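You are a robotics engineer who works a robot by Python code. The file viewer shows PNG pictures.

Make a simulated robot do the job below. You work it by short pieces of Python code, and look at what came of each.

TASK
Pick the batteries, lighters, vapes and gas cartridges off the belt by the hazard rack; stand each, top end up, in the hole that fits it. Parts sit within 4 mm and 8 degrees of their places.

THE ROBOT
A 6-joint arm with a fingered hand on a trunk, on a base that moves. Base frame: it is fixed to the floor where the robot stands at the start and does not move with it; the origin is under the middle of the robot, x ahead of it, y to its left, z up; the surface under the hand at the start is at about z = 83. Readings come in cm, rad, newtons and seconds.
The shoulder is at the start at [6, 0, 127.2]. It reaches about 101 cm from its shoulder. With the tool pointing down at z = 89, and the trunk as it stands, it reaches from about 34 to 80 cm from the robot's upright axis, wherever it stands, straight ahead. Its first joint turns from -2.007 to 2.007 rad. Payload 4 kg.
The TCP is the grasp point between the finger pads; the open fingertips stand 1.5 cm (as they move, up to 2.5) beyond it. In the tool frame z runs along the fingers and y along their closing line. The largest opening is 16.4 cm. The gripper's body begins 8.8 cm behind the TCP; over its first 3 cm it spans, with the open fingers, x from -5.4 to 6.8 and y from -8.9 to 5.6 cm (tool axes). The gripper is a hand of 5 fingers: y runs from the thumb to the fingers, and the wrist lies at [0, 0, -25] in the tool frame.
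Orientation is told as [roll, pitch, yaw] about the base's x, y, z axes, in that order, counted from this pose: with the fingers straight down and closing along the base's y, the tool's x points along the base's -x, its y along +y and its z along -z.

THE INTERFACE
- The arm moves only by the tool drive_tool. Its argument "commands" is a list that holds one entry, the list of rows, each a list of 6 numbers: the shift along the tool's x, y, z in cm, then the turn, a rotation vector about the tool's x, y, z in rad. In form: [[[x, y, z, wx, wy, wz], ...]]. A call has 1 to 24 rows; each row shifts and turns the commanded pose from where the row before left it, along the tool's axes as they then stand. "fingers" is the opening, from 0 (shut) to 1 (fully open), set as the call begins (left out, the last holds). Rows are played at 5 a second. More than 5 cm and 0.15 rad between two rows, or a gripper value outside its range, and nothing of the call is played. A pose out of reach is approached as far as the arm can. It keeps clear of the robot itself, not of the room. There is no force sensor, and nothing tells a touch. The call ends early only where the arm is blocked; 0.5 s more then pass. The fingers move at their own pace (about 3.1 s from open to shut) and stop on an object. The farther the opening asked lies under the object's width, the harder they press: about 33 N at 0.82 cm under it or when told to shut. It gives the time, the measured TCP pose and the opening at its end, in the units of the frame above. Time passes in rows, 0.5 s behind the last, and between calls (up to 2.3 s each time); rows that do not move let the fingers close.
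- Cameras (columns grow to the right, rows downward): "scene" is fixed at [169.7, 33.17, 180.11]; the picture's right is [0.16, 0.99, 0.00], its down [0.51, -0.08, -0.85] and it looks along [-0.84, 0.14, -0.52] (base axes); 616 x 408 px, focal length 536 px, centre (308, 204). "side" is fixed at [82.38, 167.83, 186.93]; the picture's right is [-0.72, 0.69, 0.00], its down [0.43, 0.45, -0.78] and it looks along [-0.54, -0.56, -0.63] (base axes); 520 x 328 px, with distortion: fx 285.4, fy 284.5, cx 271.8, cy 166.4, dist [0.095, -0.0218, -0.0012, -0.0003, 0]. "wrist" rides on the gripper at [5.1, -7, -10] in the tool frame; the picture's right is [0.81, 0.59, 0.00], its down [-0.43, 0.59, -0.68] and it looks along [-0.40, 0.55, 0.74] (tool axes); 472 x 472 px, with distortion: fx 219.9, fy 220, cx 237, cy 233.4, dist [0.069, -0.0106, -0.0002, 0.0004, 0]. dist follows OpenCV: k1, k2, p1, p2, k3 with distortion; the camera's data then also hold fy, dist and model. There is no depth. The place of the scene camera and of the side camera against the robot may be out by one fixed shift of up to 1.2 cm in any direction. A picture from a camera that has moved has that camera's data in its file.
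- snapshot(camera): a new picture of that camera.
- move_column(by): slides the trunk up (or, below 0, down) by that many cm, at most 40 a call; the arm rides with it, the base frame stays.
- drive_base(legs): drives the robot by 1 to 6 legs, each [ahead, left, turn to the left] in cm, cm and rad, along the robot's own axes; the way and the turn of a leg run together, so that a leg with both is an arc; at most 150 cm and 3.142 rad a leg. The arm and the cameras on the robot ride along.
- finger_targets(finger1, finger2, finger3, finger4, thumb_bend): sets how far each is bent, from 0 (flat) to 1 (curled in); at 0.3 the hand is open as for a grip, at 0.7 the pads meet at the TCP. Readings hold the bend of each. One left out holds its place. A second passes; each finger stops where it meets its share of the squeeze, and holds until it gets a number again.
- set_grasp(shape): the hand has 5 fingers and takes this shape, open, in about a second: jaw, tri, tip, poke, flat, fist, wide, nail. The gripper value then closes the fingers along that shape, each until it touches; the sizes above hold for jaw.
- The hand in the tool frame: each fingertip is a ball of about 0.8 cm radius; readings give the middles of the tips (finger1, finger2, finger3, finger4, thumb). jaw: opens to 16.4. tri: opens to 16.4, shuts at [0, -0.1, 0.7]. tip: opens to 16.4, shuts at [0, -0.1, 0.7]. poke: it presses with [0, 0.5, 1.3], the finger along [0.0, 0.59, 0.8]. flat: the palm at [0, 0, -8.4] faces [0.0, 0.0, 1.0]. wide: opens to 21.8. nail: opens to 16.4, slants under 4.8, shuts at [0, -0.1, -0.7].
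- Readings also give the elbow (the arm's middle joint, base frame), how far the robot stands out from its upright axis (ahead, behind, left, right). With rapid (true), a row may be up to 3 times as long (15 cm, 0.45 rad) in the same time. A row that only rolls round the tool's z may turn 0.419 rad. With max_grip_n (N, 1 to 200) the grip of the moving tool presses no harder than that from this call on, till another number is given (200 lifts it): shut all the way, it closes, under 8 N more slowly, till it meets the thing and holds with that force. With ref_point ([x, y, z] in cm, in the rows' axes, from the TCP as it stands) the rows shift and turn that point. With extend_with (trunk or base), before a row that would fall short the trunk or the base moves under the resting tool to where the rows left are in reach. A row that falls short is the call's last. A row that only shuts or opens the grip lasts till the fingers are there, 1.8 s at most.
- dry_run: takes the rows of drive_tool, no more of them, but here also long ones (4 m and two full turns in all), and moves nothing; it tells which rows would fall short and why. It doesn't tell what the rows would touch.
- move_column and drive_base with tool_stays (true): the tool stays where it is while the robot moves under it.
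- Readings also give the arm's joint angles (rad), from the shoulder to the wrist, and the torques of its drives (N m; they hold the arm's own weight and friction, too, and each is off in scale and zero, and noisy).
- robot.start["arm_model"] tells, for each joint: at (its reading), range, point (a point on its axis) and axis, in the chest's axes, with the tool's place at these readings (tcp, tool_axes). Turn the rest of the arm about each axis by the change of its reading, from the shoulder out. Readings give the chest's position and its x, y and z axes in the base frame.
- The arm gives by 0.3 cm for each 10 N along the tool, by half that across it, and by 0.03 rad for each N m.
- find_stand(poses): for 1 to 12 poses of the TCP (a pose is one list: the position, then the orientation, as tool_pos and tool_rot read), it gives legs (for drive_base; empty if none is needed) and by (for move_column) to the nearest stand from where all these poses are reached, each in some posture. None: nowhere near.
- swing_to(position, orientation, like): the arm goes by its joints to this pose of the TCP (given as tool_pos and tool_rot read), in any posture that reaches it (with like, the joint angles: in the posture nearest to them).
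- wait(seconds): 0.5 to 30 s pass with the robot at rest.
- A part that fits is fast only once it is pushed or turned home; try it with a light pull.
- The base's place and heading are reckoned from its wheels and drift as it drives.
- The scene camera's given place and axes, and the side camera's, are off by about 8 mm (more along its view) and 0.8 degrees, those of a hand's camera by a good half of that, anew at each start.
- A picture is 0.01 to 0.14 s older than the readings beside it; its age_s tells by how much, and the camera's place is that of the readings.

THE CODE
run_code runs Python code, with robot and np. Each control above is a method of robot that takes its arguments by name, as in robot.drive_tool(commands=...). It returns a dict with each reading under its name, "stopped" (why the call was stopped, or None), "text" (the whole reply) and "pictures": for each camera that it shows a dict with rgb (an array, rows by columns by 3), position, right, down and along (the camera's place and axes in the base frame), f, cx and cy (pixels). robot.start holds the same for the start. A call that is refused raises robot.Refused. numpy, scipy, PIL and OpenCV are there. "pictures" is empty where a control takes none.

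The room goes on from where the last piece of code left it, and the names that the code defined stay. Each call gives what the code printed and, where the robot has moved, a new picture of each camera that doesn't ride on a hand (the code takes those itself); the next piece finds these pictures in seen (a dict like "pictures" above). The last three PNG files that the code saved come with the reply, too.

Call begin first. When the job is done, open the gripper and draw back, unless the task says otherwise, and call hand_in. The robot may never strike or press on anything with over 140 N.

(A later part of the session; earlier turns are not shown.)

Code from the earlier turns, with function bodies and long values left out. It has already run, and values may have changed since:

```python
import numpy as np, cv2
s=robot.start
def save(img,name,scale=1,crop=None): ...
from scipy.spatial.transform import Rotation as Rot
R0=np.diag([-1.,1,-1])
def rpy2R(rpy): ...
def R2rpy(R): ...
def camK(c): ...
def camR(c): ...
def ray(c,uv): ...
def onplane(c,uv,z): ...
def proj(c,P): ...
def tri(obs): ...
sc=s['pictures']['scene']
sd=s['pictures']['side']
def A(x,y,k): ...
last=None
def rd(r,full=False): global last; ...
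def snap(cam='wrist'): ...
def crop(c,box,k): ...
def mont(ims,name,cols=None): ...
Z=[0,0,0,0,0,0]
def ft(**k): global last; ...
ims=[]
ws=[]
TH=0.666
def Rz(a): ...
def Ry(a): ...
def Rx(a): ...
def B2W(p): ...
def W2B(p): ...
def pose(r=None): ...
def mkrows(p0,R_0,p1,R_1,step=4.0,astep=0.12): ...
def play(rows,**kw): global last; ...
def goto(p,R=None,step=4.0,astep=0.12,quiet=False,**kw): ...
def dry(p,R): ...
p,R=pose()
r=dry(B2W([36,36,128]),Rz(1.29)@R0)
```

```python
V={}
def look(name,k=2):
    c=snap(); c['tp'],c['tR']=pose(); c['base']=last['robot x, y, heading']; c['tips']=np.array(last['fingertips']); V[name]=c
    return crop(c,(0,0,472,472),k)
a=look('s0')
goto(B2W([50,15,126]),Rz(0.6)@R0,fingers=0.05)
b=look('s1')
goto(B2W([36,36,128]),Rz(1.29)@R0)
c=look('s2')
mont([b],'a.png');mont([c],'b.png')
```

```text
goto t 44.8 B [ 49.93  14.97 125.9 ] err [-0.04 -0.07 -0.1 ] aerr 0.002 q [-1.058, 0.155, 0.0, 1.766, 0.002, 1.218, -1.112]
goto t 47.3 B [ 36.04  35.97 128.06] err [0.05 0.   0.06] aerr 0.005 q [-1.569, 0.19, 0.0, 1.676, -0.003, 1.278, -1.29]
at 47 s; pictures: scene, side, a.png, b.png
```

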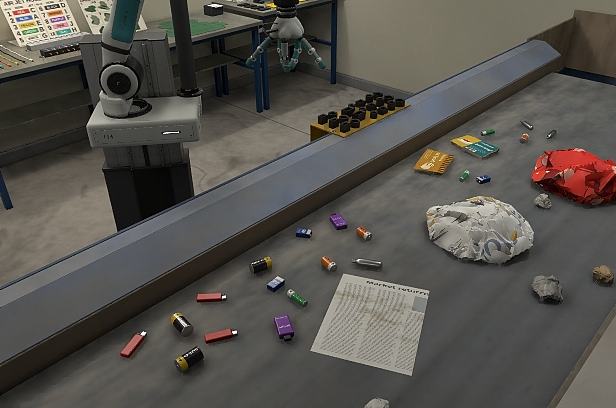

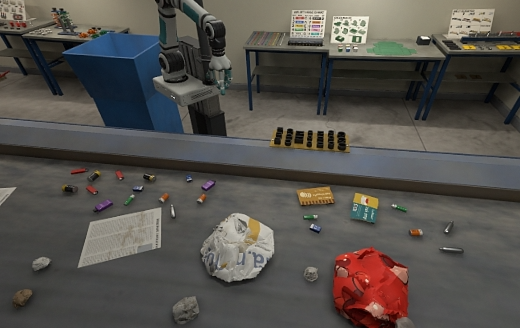

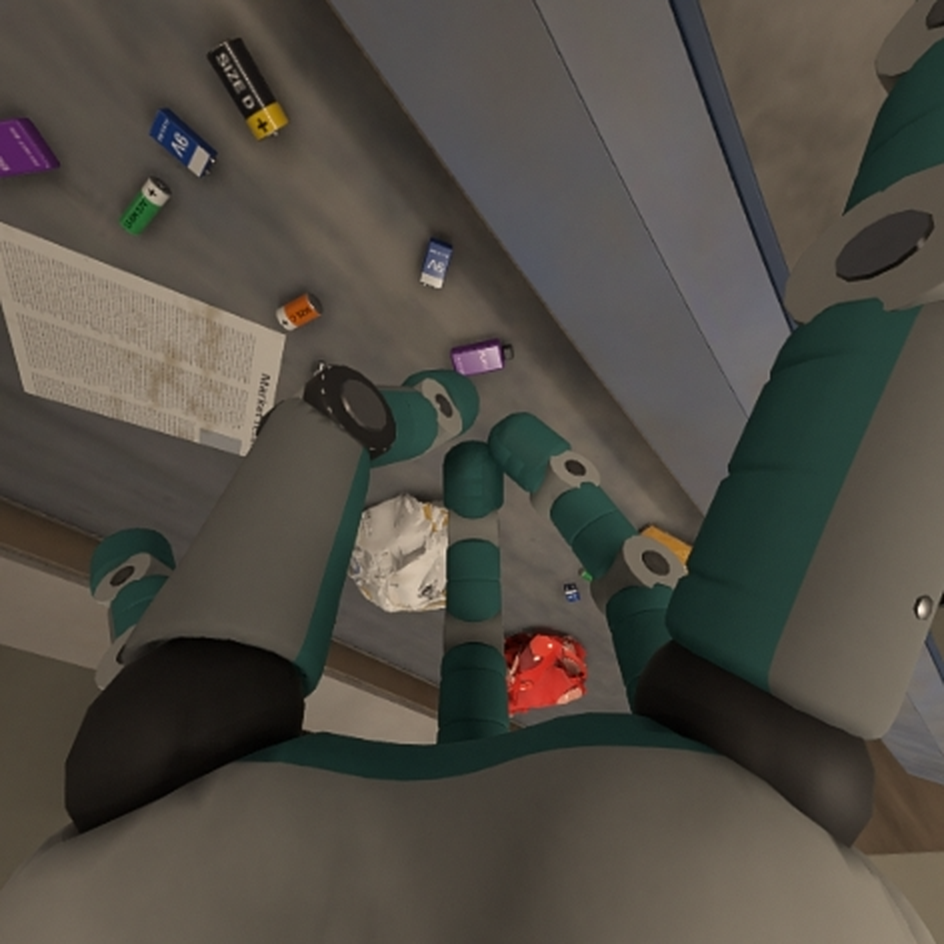

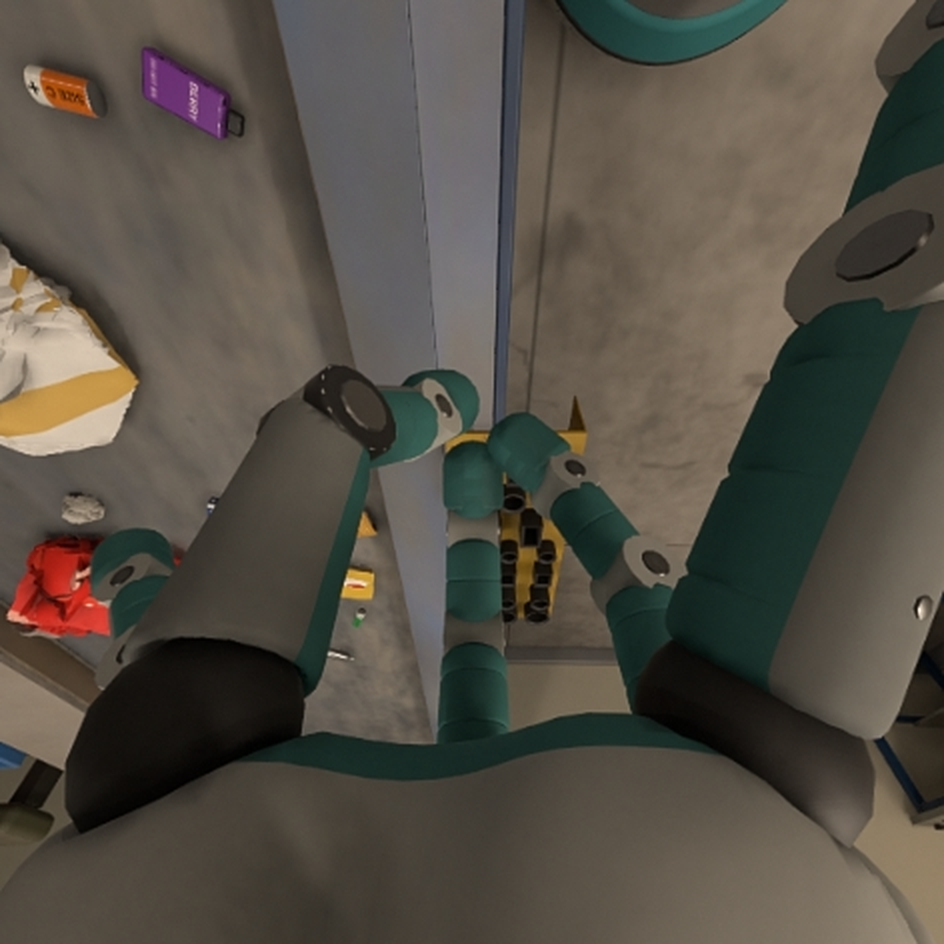

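```python
goto(B2W([50,10,128]),Rz(0.6)@R0)
goto([50,0,128],Rz(0.0)@R0)
def drive_to(n,u,head=None,**kw):
    global last
    x,y,h=last['robot x, y, heading']; T=B2W([n,u,0]); d=Rz(h).T@np.array([T[0]-x,T[1]-y,0])
    legs=[]
    if np.linalg.norm(d)>0.3: legs.append([float(d[0]),float(d[1]),0.0])
    if head is not None and abs(head-h)>0.004: legs.append([0.0,0.0,float(head-h)])
    if not legs: return last
    r=robot.drive_base(legs=legs,**kw); last=r
    x,y,h=r['robot x, y, heading']
    print('drive t',r['t'],r['stopped'],'base B',W2B([x,y,0])[:2],'head',h,'tool B',W2B(r['tool_pos']))
    return r
drive_to(-10,20,TH)
print(last['text'])
```

```text
goto t 50.1 B [ 50.08  10.07 128.25] err [0.02 0.1  0.25] aerr 0.005 q [-0.958, 0.103, 0.0, 1.777, 0.0, 1.262, -1.216]
goto t 52.9 B [ 39.21 -30.93 127.68] err [-0.06 -0.1  -0.32] aerr 0.003 q [0.007, 0.014, 0.0, 1.894, 0.005, 1.236, -1.58]
drive t 56.5 None base B [-10.49  20.46] head 0.662 tool B [ 39.5   20.12 127.59]
t: 56.5
tool_pos: [18.63, 40.23, 127.59]
tool_rot: [0.005, 0.004, 0.657]
gripper_width: 0.79
shape: tri
bend: [0.0, 0.68, 0.68, 0.0, 0.68]
fingertips: [[11.31, -3.69, -1.03], [0.74, 1.02, 0.73], [-0.67, 0.92, 0.6], [-11.27, -3.71, -1.07], [-0.02, -1.25, 0.68]]
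joint angles: [0.007, 0.014, 0.0, 1.894, 0.007, 1.237, -1.58]
joint torques: [0.66, -11.41, -0.38, -7.98, -0.1, 0.05, -0.13]
elbow: [-12.73, 15.86, 162.42]
trunk travel left (down, up): [-80.0, 19.0]
robot x, y, heading: [-20.89, 9.6, 0.662]
stands out: [62.5, 31.3, 32.0, 30.9]
chest position: [-20.87, 9.84, 127.12]
chest axes: [[0.791, 0.6118, -0.0009], [-0.6118, 0.791, -0.0008], [0.0002, 0.0012, 1.0]]
at 56 s; pictures: scene, side
```

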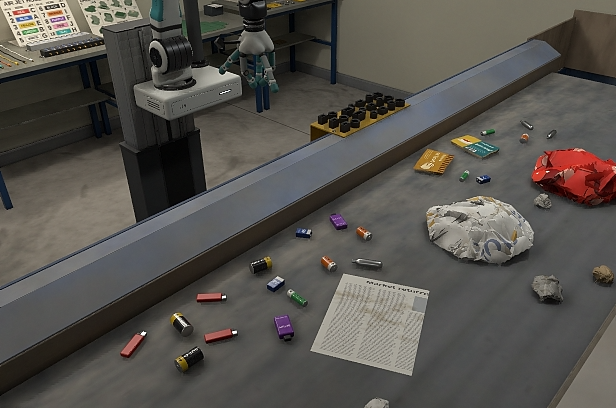

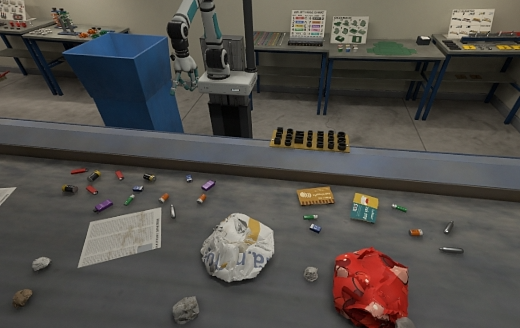

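```python
drive_to(-20,83,TH)
c=V['s0']; RCT=c['tR'].T@camR(c); PCT=c['tR'].T@(c['position']-c['tp'])
print(RCT,PCT)
RB=Rz(TH)
def campose(cp,along,up):
    a=np.array(along,float);a/=np.linalg.norm(a);d=-np.array(up,float);d-=a*(d@a);d/=np.linalg.norm(d);r=np.cross(d,a)
    Rt=RB@np.array([r,d,a]).T@RCT.T
    return B2W(cp)-Rt@PCT,Rt
def roll(a,**kw):
    n=int(np.ceil(abs(a)/0.35)); r=play([[0,0,0,0,0,a/n]]*n,**kw); print('roll q',r['joint angles']); return r
roll(4.08)
p,R=campose([35,83,132],[0,0,-1],[1,0,0]); print(W2B(p)); dry(p,R)
```

```text
drive t 60.9 None base B [-19.89  83.74] head 0.661 tool B [ 30.05  83.13 127.56]
[[ 0.81 -0.43 -0.4 ]
 [ 0.59  0.6   0.55]
 [ 0.   -0.68  0.74]] [ 5.01 -6.99 -9.96]
roll q [0.007, 0.019, 0.0, 1.888, 0.007, 1.241, 2.503]
[ 35.42  82.96 118.85]
every row is in reach
fingertips at the last pose, as now bent (base frame): [[-14.2, 85.5, 126.1], [-22.5, 86.3, 118.0], [-23.8, 86.8, 117.5], [-33.2, 93.9, 117.1], [-23.0, 88.4, 118.9]]
at 64 s; pictures: scene, side
```

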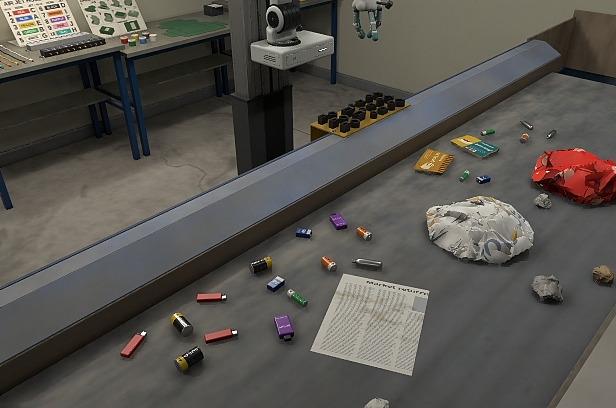

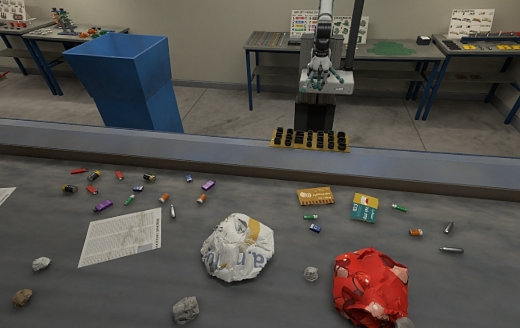

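```python
rd(robot.set_grasp(shape='fist'),True)
p,R=campose([30,83,130],[0,0,-1],[1,0,0])
goto(p,R)
rd(robot.wait(seconds=2),True)
mont([look('r0',3)],'a.png')
```

```text
t 65.4 stop None pos [-27.79, 84.01, 127.76] rot [0.003, -0.01, 2.861] w 0.02
  bend [0.74, 0.79, 0.79, 0.75, 0.96] tips [[0.58, -2.06, -1.01], [0.36, -1.03, -0.9], [-0.58, -1.0, -1.01], [-0.25, -1.86, -0.94], [-0.03, 1.0, -2.34]] 
  q [0.007, 0.019, 0.0, 1.888, 0.007, 1.241, 2.499] base [-67.38, 53.56, 0.659] chest [-67.49, 53.84, 127.15] out [61.8, 33.3, 32.0, 30.8]
goto t 67.3 B [ 30.29  82.84 117.52] err [-0.02 -0.17  0.67] aerr 0.042 q [0.019, -0.201, 0.0, 2.56, 0.185, 0.084, 2.306]
t 69.3 stop None pos [-27.39, 83.86, 117.49] rot [-0.596, 0.389, 2.741] w 0.02
  bend [0.75, 0.8, 0.8, 0.77, 1.0] tips [[0.79, -1.53, -1.4], [0.33, -0.63, -1.3], [-0.57, -0.63, -1.27], [-0.15, -1.6, -1.36], [0.01, 1.39, -3.09]] 
  q [0.019, -0.201, 0.0, 2.56, 0.18, 0.084, 2.311] base [-67.38, 53.56, 0.659] chest [-67.54, 53.8, 127.15] out [53.2, 33.3, 32.0, 30.8]
at 69 s; pictures: scene, side, a.png
```

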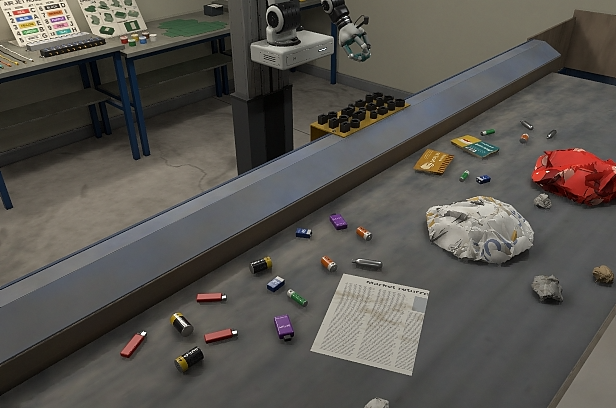

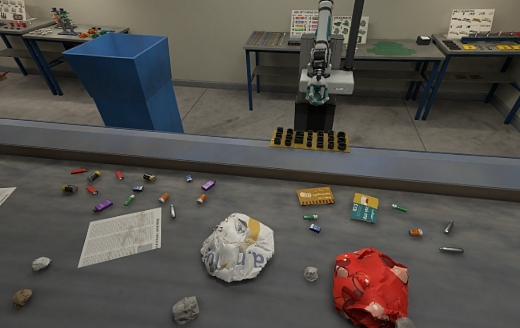

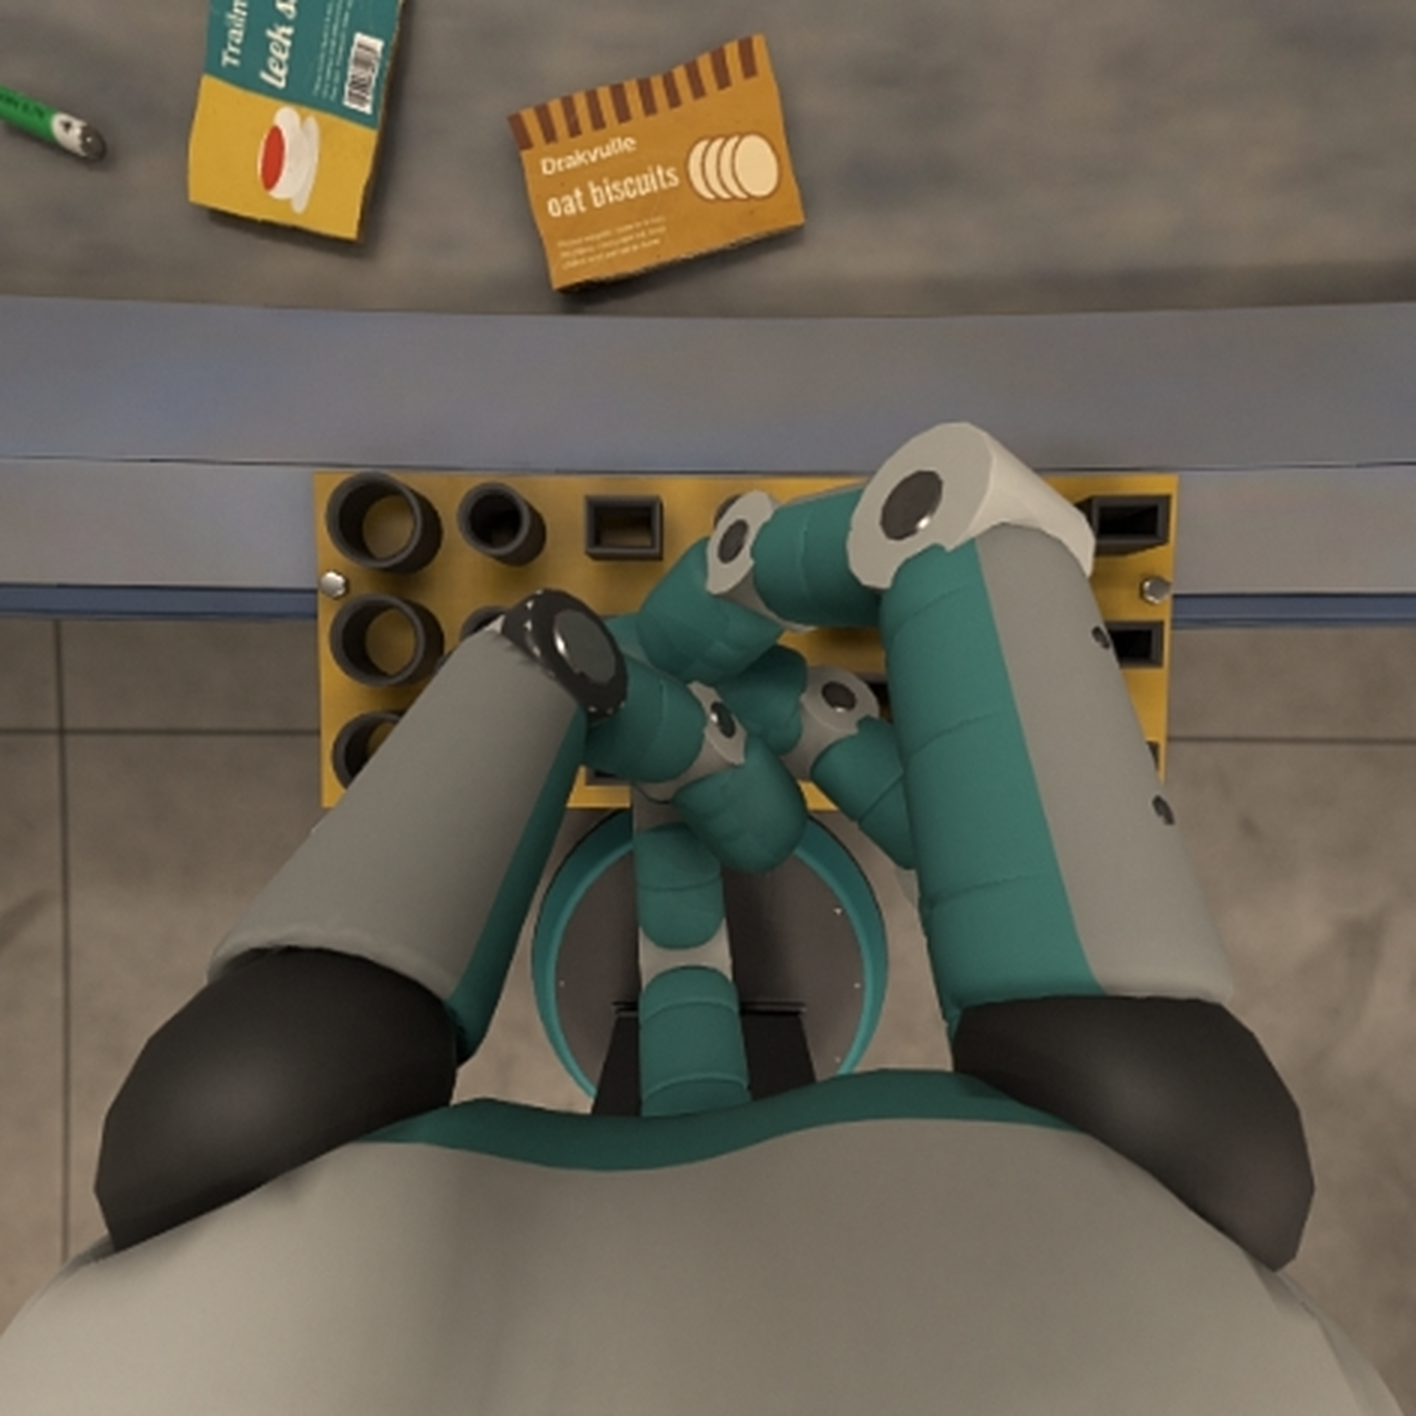

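```python
am=s['arm_model']
JI=[0,1,3,4,5,6]
AT=np.array(am['at']);RG=np.array(am['range']);PT=np.array(am['point']);AX=np.array(am['axis']);TCP0=np.array(am['tcp']);TA=np.array(am['tool_axes']).T
U_,S_,Vt_=np.linalg.svd(TA);TA=U_@Vt_
def fk(q,full=False):
    R=np.eye(3);t=np.zeros(3);J=[];P=[]
    for j in JI:
        a=AX[j]/np.linalg.norm(AX[j]);J.append(R@a);P.append(R@PT[j]+t)
        Rj=Rot.from_rotvec(a*(q[j]-AT[j])).as_matrix()
        t=t+R@(PT[j]-Rj@PT[j]);R=R@Rj
    p=R@TCP0+t
    return (p,R@TA,np.array(J),np.array(P)) if full else (p,R@TA)
def chest(r=None):
    r=r or last; M=np.array(r['chest axes']).T;U,S,Vt=np.linalg.svd(M); return np.array(r['chest position']),U@Vt
def ik(p,R,q0,cp=None,cR=None,it=60):
    if cp is None: cp,cR=chest()
    pc=cR.T@(np.array(p)-cp);Rc=cR.T@R;q=np.array(q0,float)
    for i in range(it):
        pp,RR,J,P=fk(q,True)
        e=np.r_[(pc-pp)/30,Rot.from_matrix(Rc@RR.T).as_rotvec()]
        if np.linalg.norm(e)<1e-4: break
        Jm=np.r_[np.cross(J,pp-P).T/30,J.T]
        dq=np.linalg.solve(Jm.T@Jm+1e-4*np.eye(6),Jm.T@e);m=np.abs(dq).max()
        if m>0.3:dq*=0.3/m
        q[JI]+=dq
    marg=np.minimum(q-RG[:,0],RG[:,1]-q)[JI].min()
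    return q,np.linalg.norm(e),marg
cp,cR=chest();p,R=fk(last['joint angles']);print(cp+cR@p,pose()[0],R2rpy(cR@R),last['tool_rot'])
goto(pose()[0]+B2W([6,0,5]))
rd(robot.set_grasp(shape='tri'));rd(robot.wait(seconds=2),True)
drive_to(-35,83,TH)
p,R=campose([33,83,130],[0,0,-1],[1,0,0]);print(ik(p,R,last['joint angles']))
goto(p,R)
ft(finger1=0,finger2=0,finger3=0.0,finger4=0,thumb_bend=0)
mont([look('r1',3)],'a.png')
```

```text
[-27.48  83.73 117.53] [-27.39  83.86 117.49] [-0.6   0.39  2.74] [-0.596, 0.389, 2.741]
goto t 70.2 B [ 36.32  82.93 122.48] err [-0.01  0.08 -0.01] aerr 0.006 q [0.012, -0.129, 0.0, 2.339, 0.045, 0.236, 2.452]
t 71.1 stop None pos [-22.79, 87.58, 122.39] rot [-0.596, 0.391, 2.743] w 16.19
t 73.1 stop None pos [-22.79, 87.57, 122.39] rot [-0.596, 0.391, 2.743] w 16.35
  bend [0.0, 0.3, 0.3, 0.0, 0.3] tips [[11.17, -3.73, -0.95], [5.31, 7.32, 0.72], [-5.3, 7.33, 0.72], [-11.32, -3.77, -1.16], [0.02, -9.01, 0.61]] 
  q [0.012, -0.131, 0.0, 2.342, 0.047, 0.232, 2.45] base [-67.38, 53.56, 0.659] chest [-67.52, 53.82, 127.15] out [63.9, 33.3, 32.0, 30.8]
drive t 75.1 None base B [-34.83  83.01] head 0.658 tool B [ 21.23  82.34 122.44]
(array([-0.01,  0.27,  0.  ,  2.05, -0.01,  0.07,  2.53]), np.float64(2.4569547855218844e-05), np.float64(0.47470656876601103))
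goto t 76.5 B [ 33.39  82.86 116.91] err [ 0.04 -0.09  0.06] aerr 0.005 q [-0.005, 0.267, 0.0, 2.054, -0.019, 0.075, 2.529]
{'finger1': 0, 'finger2': 0, 'finger3': 0.0, 'finger4': 0, 'thumb_bend': 0} t 77.4 None w 12.66 [0.0, 0.04, 0.01, 0.09, 0.0] [[11.56, -3.64, -1.45], [6.89, 9.47, -0.93], [-6.92, 9.48, -1.02], [-10.95, -3.57, -1.04], [0.0, -11.89, -1.32]]
at 77 s; pictures: scene, side, a.png
```

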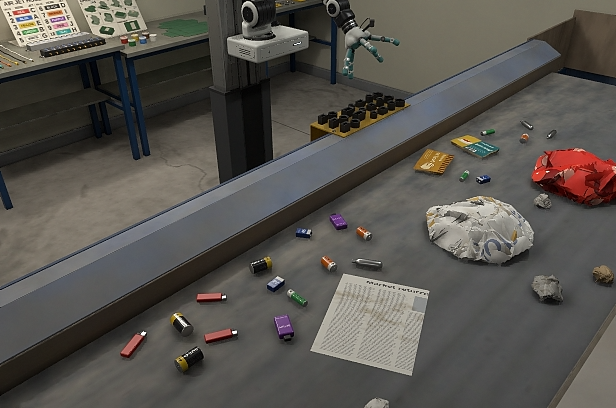

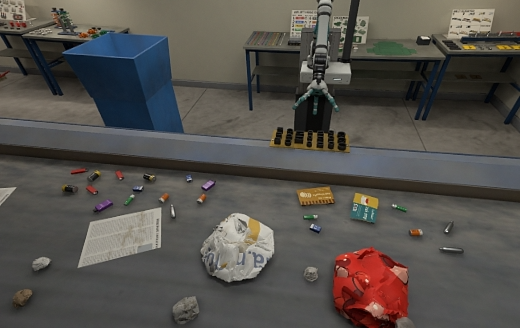

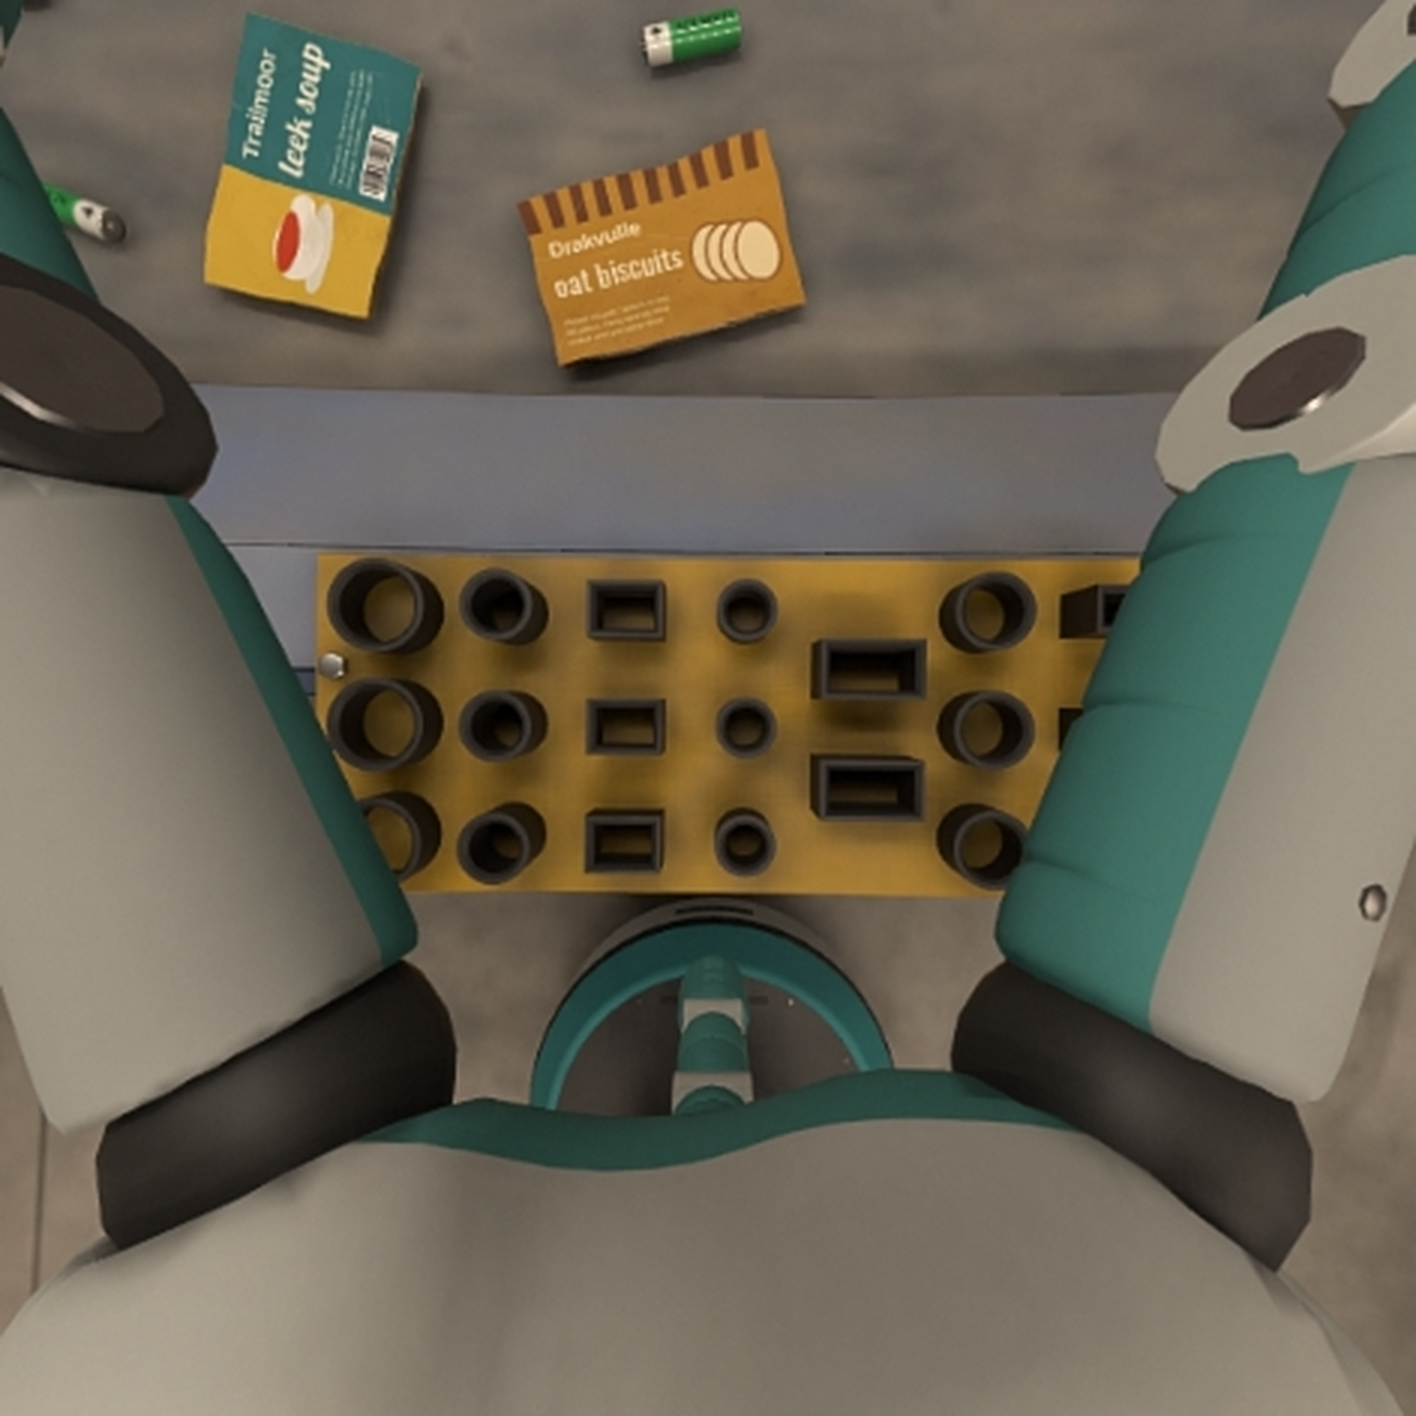

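```python
def lookat(cp,tg,up): 
    return campose(cp,np.array(tg,float)-np.array(cp,float),up)
def tipsW(p,R): return p+np.array(last['fingertips'])@R.T
plan=[([35,95,129],[35,95,100],[1,0,0]),([35,71,129],[35,71,100],[1,0,0]),([30,70,129],[33,76,100],[1,0.6,0]),([30,96,129],[33,90,100],[1,-0.3,0]),
([20,83,128],[33,83,100],[1,0,0]),([12,83,124],[33,83,100],[1,0,0]),([44,83,131],[35,83,100],[1,0,0])]
q=last['joint angles']
for cpos,tg,up in plan:
    p,R=lookat(cpos,tg,up);q,e,m=ik(p,R,q);print(W2B(p),q,'%.4f %.2f'%(e,m),tipsW(p,R)[:,2].min())
```

```text
[ 35.42  94.96 115.85] [-0.26  0.37  0.    1.94 -1.03  0.2   3.72] 0.0000 -0.72 108.65165532081642
[ 35.42  70.96 115.85] [0.24 0.37 0.   1.94 1.02 0.19 1.32] 0.0001 0.63 108.65165532081642
[ 31.7   72.81 116.26] [0.45 0.44 0.   1.93 1.38 0.82 0.53] 0.0001 0.60 107.49378695342523
[ 31.71  93.2  116.26] [-0.42  0.37  0.    2.03  4.75  0.63 -1.87] 0.0000 -1.89 107.81845916752647
[ 25.91  82.96 116.25] [-0.01  0.21  0.    2.49  3.15  0.74 -0.63] 0.0000 -0.29 105.79196216108775
[ 20.97  82.96 114.38] [-0.02  0.45  0.    2.63  3.15  1.41 -0.63] 0.0000 -0.29 102.81933889689424
[ 40.73  82.96 118.26] [-0.01  0.52  0.    1.53  3.14 -0.63 -0.62] 0.0000 -0.28 113.94261369397253
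at 77 s; pictures: none, as the robot has not moved
```

```python
rd(robot.move_column(by=-22,tool_stays=True),True)
ft(finger3=0.7)
plan=[([35,95,129],[35,95,100],[1,0,0]),([35,71,129],[35,71,100],[1,0,0]),([35,70,125],[35,76,100],[1,0.3,0]),([35,78,124],[35,78,100],[1,0.7,0]),([35,88,124],[35,88,100],[1,-0.1,0]),
([44,83,128],[35,83,100],[1,0,0]),([44,90,128],[35,86,100],[1,1.5,0]),([35,72,128],[35,80,100],[0,1,0]),([26,83,126],[33,83,100],[1,0,0])]
q=last['joint angles']
for cpos,tg,up in plan:
    p,R=lookat(cpos,tg,up);q,e,m=ik(p,R,q);print(W2B(p),q,'%.4f %.2f'%(e,m),tipsW(p,R)[:,2].min())
```

```text
t 81.1 stop None pos [-25.02, 85.92, 116.9] rot [-0.635, 0.413, 2.727] w 12.67
  bend [0.0, 0.0, 0.0, 0.09, 0.0] tips [[11.56, -3.64, -1.45], [6.91, 9.52, -1.1], [-6.92, 9.48, -1.02], [-10.95, -3.57, -1.04], [0.0, -11.89, -1.32]] 
  q [-0.007, 0.033, 0.0, 1.758, -0.005, 0.609, 2.515] base [-78.67, 43.75, 0.658] chest [-78.79, 43.87, 105.24] out [75.9, 33.7, 32.1, 30.8]
{'finger3': 0.7} t 82.4 None w 12.67 [0.0, 0.0, 0.42, 0.09, 0.0] [[11.56, -3.64, -1.45], [6.91, 9.52, -1.1], [-3.72, 5.14, 1.34], [-10.95, -3.57, -1.04], [0.0, -11.89, -1.32]]
[ 35.42  94.96 115.85] [-0.26  0.14  0.    1.66 -0.29  0.63  2.93] 0.0001 0.07 110.56736945109779
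[ 35.42  70.96 115.85] [0.24 0.14 0.   1.66 0.28 0.63 2.1 ] 0.0000 0.45 110.56736945109779
[ 35.41  73.14 112.23] [0.36 0.24 0.   1.67 0.87 0.83 1.48] 0.0000 0.55 106.84717267914226
[ 35.37  78.2  110.85] [0.27 0.26 0.   1.63 0.75 0.88 1.24] 0.0000 0.54 105.56736945109779
[ 35.41  87.91 110.85] [-0.15  0.14  0.    1.79 -0.34  0.51  2.99] 0.0000 0.01 105.56736945109779
[ 40.37  82.96 115.35] [-0.01  0.43  0.    1.18 -0.    1.1   2.52] 0.0001 0.31 111.47495913452768
[ 40.25  88.55 115.47] [0.08 0.77 0.   0.66 0.49 1.63 1.54] 0.0000 -0.21 111.52420986426938
[ 35.04  76.01 115.47] [0.41 0.87 0.   0.71 0.98 1.92 0.71] 0.0000 -0.50 109.35786732176474
[ 29.82  82.96 113.41] [-0.01 -0.12  0.    2.14 -0.02  0.12  2.54] 0.0000 0.19 107.33176329921191
at 82 s; pictures: scene, side
```

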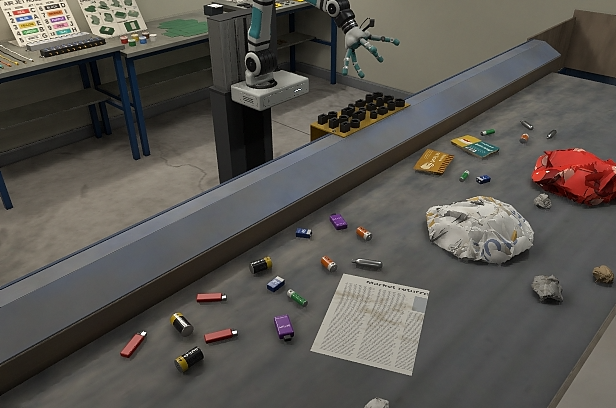

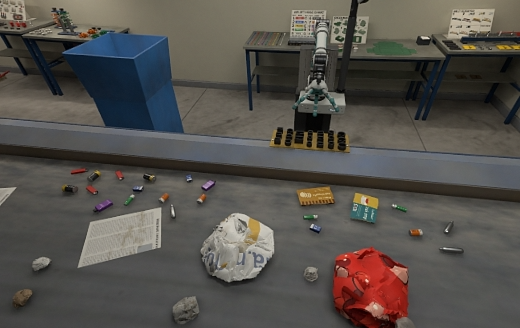

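```python
ft(finger3=0.6);ft(finger3=0.6)
ims=[]
plan=[([35,94,129],[35,94,100],[1,0,0]),([44,83,128],[35,83,100],[1,0,0]),([35,71,129],[35,71,100],[1,0,0]),([35,70,126],[35,76,100],[1,0.3,0]),([35,78,125],[35,78,100],[1,0.7,0]),([34,90,125],[34,90,100],[1,0.1,0]),([27,83,126],[33,83,100],[1,0,0])]
for i,(cpos,tg,up) in enumerate(plan):
    p,R=lookat(cpos,tg,up);goto(p,R);robot.wait(seconds=0.5);last=robot.wait(seconds=0.5);ims.append(look('k%d'%i,1))
# vertical tool views
def down(yaw): return Rz(TH+yaw)@R0
for i,(pp,yaw) in enumerate([([28,83,116],np.radians(-234)),([36,92,116],np.radians(-144))]):
    print(ik(B2W(pp),down(yaw),last['joint angles']))
mont(ims,'a.png',4)
```

```text
{'finger3': 0.6} t 83.3 None w 12.66 [0.0, 0.0, 0.59, 0.09, 0.0] [[11.56, -3.64, -1.45], [6.91, 9.52, -1.1], [-1.64, 2.43, 0.68], [-10.95, -3.57, -1.04], [0.0, -11.89, -1.32]]
{'finger3': 0.6} t 84.2 None w 12.66 [0.0, 0.0, 0.6, 0.09, 0.0] [[11.56, -3.64, -1.45], [6.91, 9.52, -1.1], [-1.72, 2.31, 0.71], [-10.95, -3.57, -1.04], [0.0, -11.89, -1.32]]
goto t 85.3 B [ 35.4   93.9  115.72] err [ 0.02 -0.06 -0.13] aerr 0.004 q [-0.23, 0.124, 0.0, 1.682, -0.265, 0.616, 2.899]
goto t 87.5 B [ 40.5   82.89 115.53] err [0.14 0.03 0.18] aerr 0.004 q [-0.003, 0.424, 0.0, 1.182, 0.009, 1.103, 2.508]
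goto t 90.5 B [ 35.39  70.96 116.09] err [-0.02 -0.01  0.24] aerr 0.005 q [0.244, 0.133, 0.0, 1.663, 0.29, 0.642, 2.094]
goto t 92.8 B [ 35.46  73.19 113.11] err [-0.06  0.16 -0.09] aerr 0.005 q [0.363, 0.225, 0.0, 1.66, 0.857, 0.841, 1.492]
goto t 95.1 B [ 35.22  78.09 111.62] err [-0.04 -0.18 -0.23] aerr 0.004 q [0.278, 0.25, 0.0, 1.627, 0.747, 0.895, 1.244]
goto t 98.4 B [ 34.43  89.93 111.98] err [ 0.05 -0.05  0.13] aerr 0.005 q [-0.115, 0.096, 0.0, 1.812, -0.003, 0.487, 2.522]
goto t 100.6 B [ 30.38  82.97 113.47] err [-0.    0.02  0.19] aerr 0.004 q [-0.005, -0.106, 0.0, 2.105, -0.014, 0.173, 2.529]
(array([-0.01,  0.38,  0.  ,  1.19, -0.  ,  1.58,  2.51]), np.float64(3.139540929141182e-05), np.float64(-0.16548747975516886))
(array([-0.15,  0.76,  0.  ,  0.6 , -0.  ,  1.79,  1.08]), np.float64(4.7553882775931015e-07), np.float64(-0.3761611098251292))
at 102 s; pictures: scene, side, a.png
```

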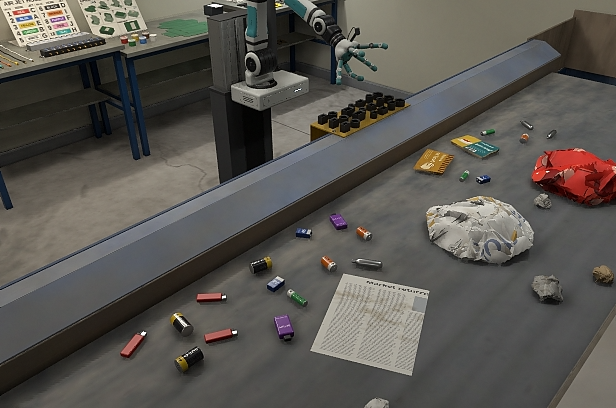

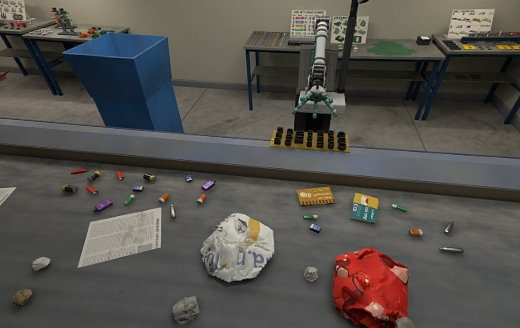

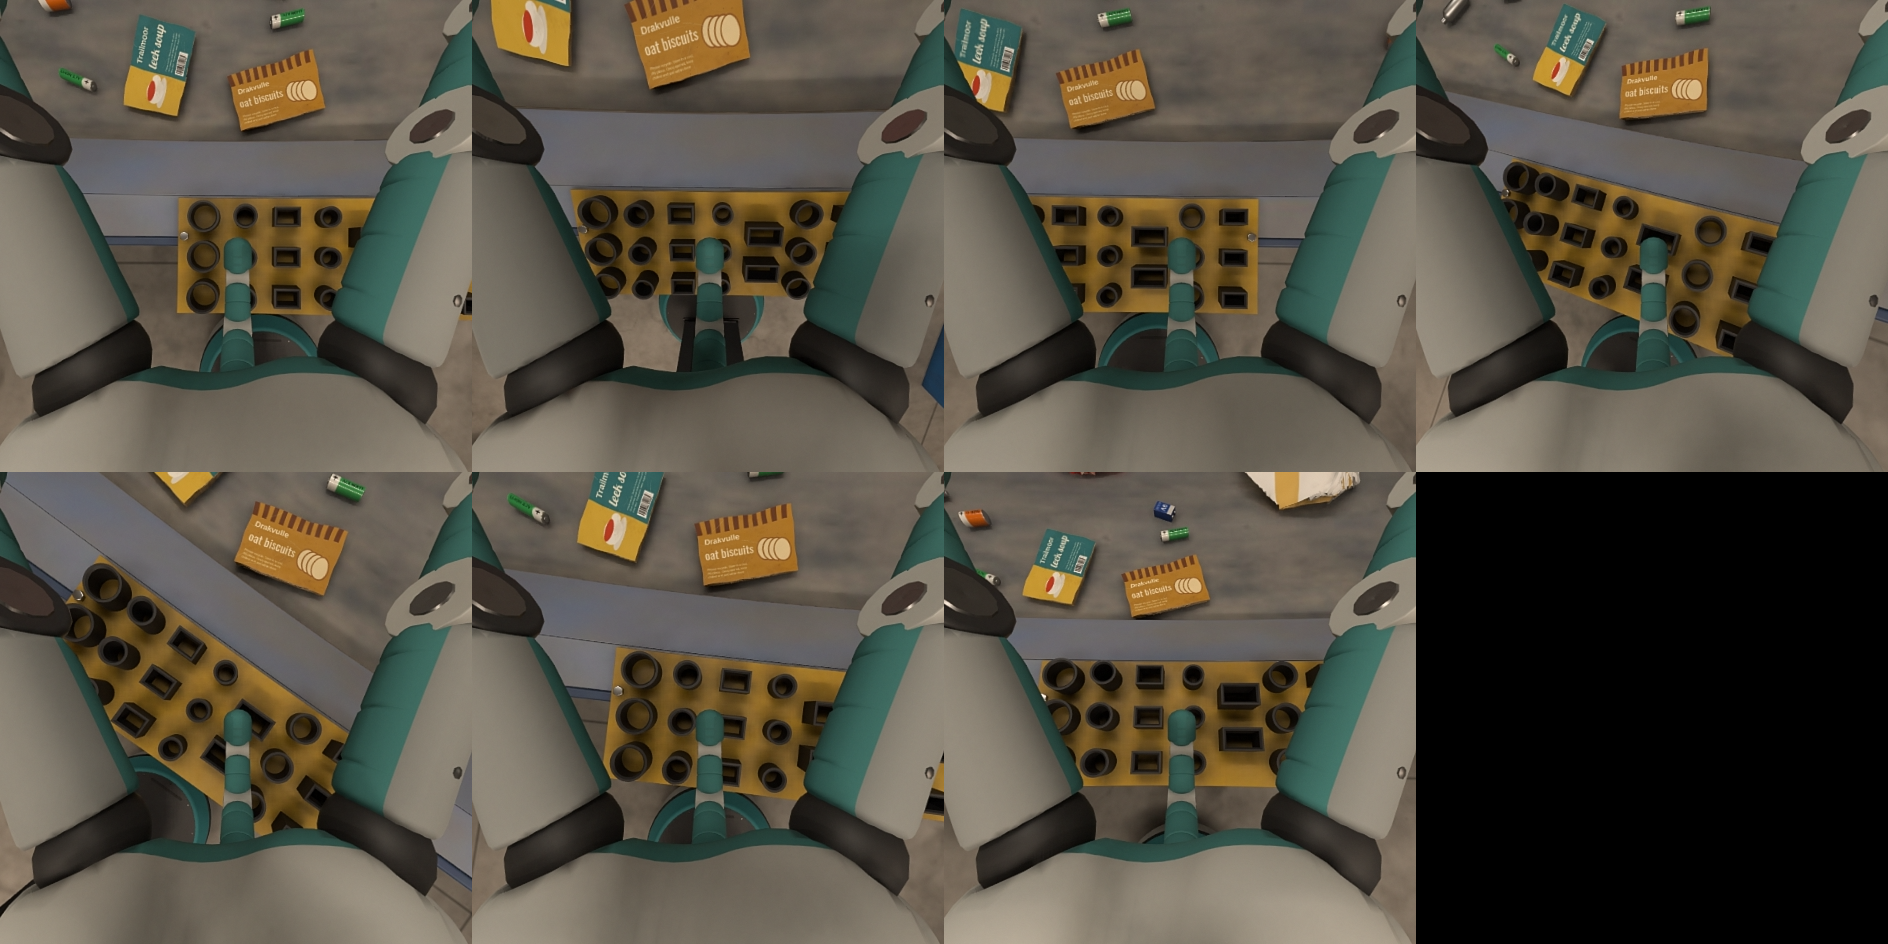

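```python
p,R=lookat([44,83,130],[35,83,100],[1,0,0]);goto(p,R)
rd(robot.move_column(by=25,tool_stays=True),True)
ims=[]
seq=[([42,83,114],-234),([38,94,114],-180),([34,95,113],-144),([26,90,113],-90),([25,83,113],-54),([27,74,113],0),([32,72,113],36)]
q=last['joint angles']
for i,(pp,yaw) in enumerate(seq):
    q,e,m=ik(B2W(pp),down(np.radians(yaw)),q);print(q,e,m)
for i,(pp,yaw) in enumerate(seq):
    goto(B2W(pp),down(np.radians(yaw)));last=robot.wait(seconds=0.7);ims.append(look('v%d'%i,1))
mont(ims,'a.png',4)
```

```text
goto t 103.2 B [ 40.54  82.99 117.03] err [-0.09 -0.03 -0.26] aerr 0.002 q [-0.005, 0.421, 0.0, 1.155, 0.002, 1.114, 2.51]
t 107.4 stop None pos [-19.46, 90.38, 116.9] rot [-0.374, 0.26, 2.816] w 12.67
  bend [0.0, 0.0, 0.6, 0.09, 0.0] tips [[11.56, -3.64, -1.45], [6.91, 9.52, -1.1], [-1.72, 2.31, 0.71], [-10.95, -3.57, -1.04], [0.0, -11.89, -1.32]] 
  q [-0.007, 0.56, 0.0, 1.573, 0.003, 0.555, 2.508] base [-78.67, 43.75, 0.658] chest [-78.7, 43.99, 129.96] out [85.1, 33.7, 32.1, 30.8]
[-0.01  0.95  0.    0.91 -0.    1.27  2.51] 6.444861981965005e-05 0.1413663378930623
[-0.17  0.84  0.    1.12 -0.    1.18  1.74] 4.582087148450645e-06 0.2300808921788513
[-0.2   0.73  0.    1.33 -0.    1.08  1.13] 3.94399900942898e-06 0.33312098000375623
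[-0.14  0.51  0.    1.7  -0.    0.93  0.13] 1.0919248399810074e-07 0.4808327937316689
[-0.01  0.47  0.    1.76 -0.    0.91 -0.63] 3.0002530628063465e-07 0.5009836530660738
[ 0.15  0.54  0.    1.65 -0.    0.95 -1.73] 6.424266996944893e-07 0.4624670609493573
[ 0.17  0.67  0.    1.43 -0.    1.04 -2.38] 6.213734343369681e-08 0.375183040880648
goto t 108.7 B [ 42.    82.91 114.26] err [ 0.06 -0.07  0.26] aerr 0.006 q [-0.007, 0.934, 0.0, 0.944, -0.003, 1.257, 2.512]
goto t 111.3 B [ 37.98  94.21 114.04] err [-0.14  0.15  0.04] aerr 0.009 q [-0.169, 0.831, 0.0, 1.127, 0.005, 1.187, 1.726]
goto t 113.6 B [ 33.91  95.06 112.96] err [-0.11 -0.01 -0.04] aerr 0.005 q [-0.197, 0.721, 0.0, 1.346, -0.003, 1.072, 1.134]
goto t 116.4 B [ 26.11  89.89 113.16] err [ 0.15 -0.02  0.16] aerr 0.009 q [-0.129, 0.501, 0.0, 1.703, 0.007, 0.932, 0.108]
goto t 118.8 B [ 24.92  82.96 113.06] err [-0.04 -0.08  0.06] aerr 0.004 q [-0.003, 0.463, 0.0, 1.768, 0.002, 0.908, -0.63]
goto t 121.5 B [ 26.99  73.92 112.88] err [ 0.04 -0.07 -0.12] aerr 0.007 q [0.157, 0.534, 0.0, 1.66, 0.005, 0.948, -1.744]
goto t 124.7 B [ 31.95  72.25 112.96] err [-0.2   0.17 -0.04] aerr 0.005 q [0.169, 0.665, 0.0, 1.443, 0.003, 1.03, -2.375]
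at 125 s; pictures: scene, side, a.png
```

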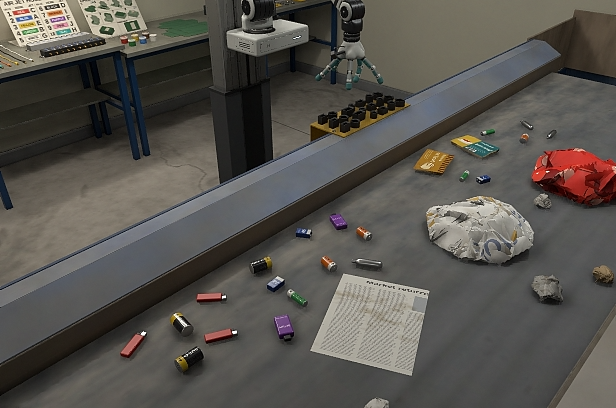

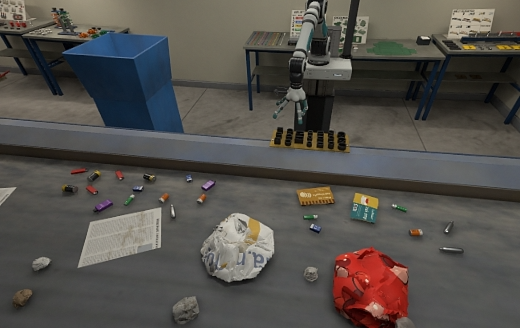

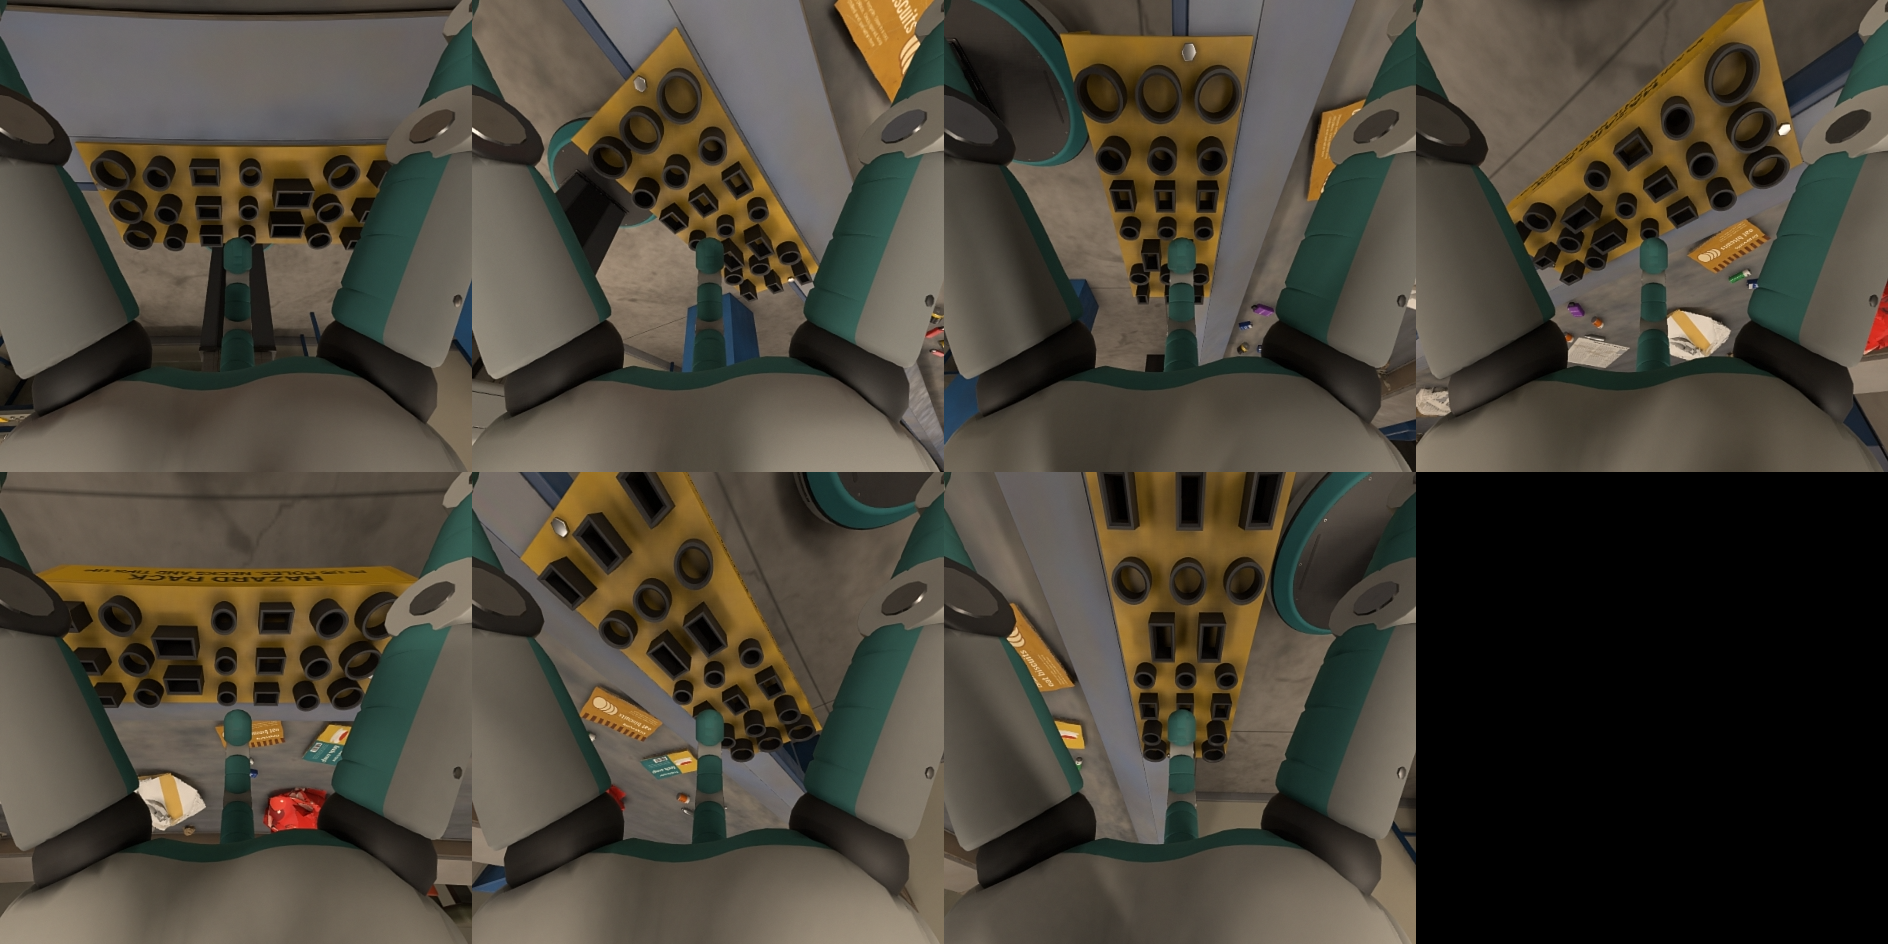

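```python
for nm,uv in {'leg1':(752,330),'leg2':(957,343),'leg3':(1250,358),'leg4':(1520,370),'legL':(180,285)}.items(): print(nm,W2B(onplane(sd,A(*uv,3),0)[0]))
for nm,uv in {'leg1':(20,520),'leg2':(650,278),'leg3':(835,208)}.items(): print(nm,W2B(onplane(sc,A(*uv,2.5),0)[0]))
def rectify(c,O,ex,ey,w,h,k):
    gx,gy=np.meshgrid(np.arange(int(w*k))/k,np.arange(int(h*k))/k)
    P=np.array(O)+gx.reshape(-1,1)*np.array(ex)+gy.reshape(-1,1)*np.array(ey)
    uv=proj(c,B2W(P)).astype(np.float32).reshape(gx.shape+(2,))
    return cv2.remap(c['rgb'],uv[...,0],uv[...,1],cv2.INTER_CUBIC)
goto(B2W([22,83,116]),down(np.radians(-54)))
p,R=lookat([5,83,118],[26,83,100],[0,0,-1]); print(ik(p,R,last['joint angles']),W2B(p))
mont([rectify(V['v4'],[26.3,106,101],[0,-1,0],[0,0,-1],46,12,25)],'a.png')
mont([rectify(V[k],[46,107,102.6],[0,-1,0],[-1,0,0],48,23,30) for k in ['r1','k0','k2']],'b.png',1)
```

```text
leg1 [-182.17    0.79    0.  ]
leg2 [-182.84   94.46    0.  ]
leg3 [-184.31  217.43    0.  ]
leg4 [-185.5   317.85    0.  ]
legL [-180.75 -274.28    0.  ]
leg1 [-185.05    6.28    0.  ]
leg2 [-188.77  229.68    0.  ]
leg3 [-189.66  334.5     0.  ]
goto t 129.2 B [ 22.12  82.97 116.25] err [0.11 0.04 0.25] aerr 0.010 q [-0.007, 0.354, 0.0, 1.84, -0.002, 0.955, -0.63]
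(array([-0.01,  0.25,  0.  ,  2.22, -0.  ,  0.55, -0.62]), np.float64(1.1604722581692666e-05), np.float64(0.3473327526345744)) [ 14.71  83.04 109.13]
at 129 s; pictures: scene, side, a.png
```

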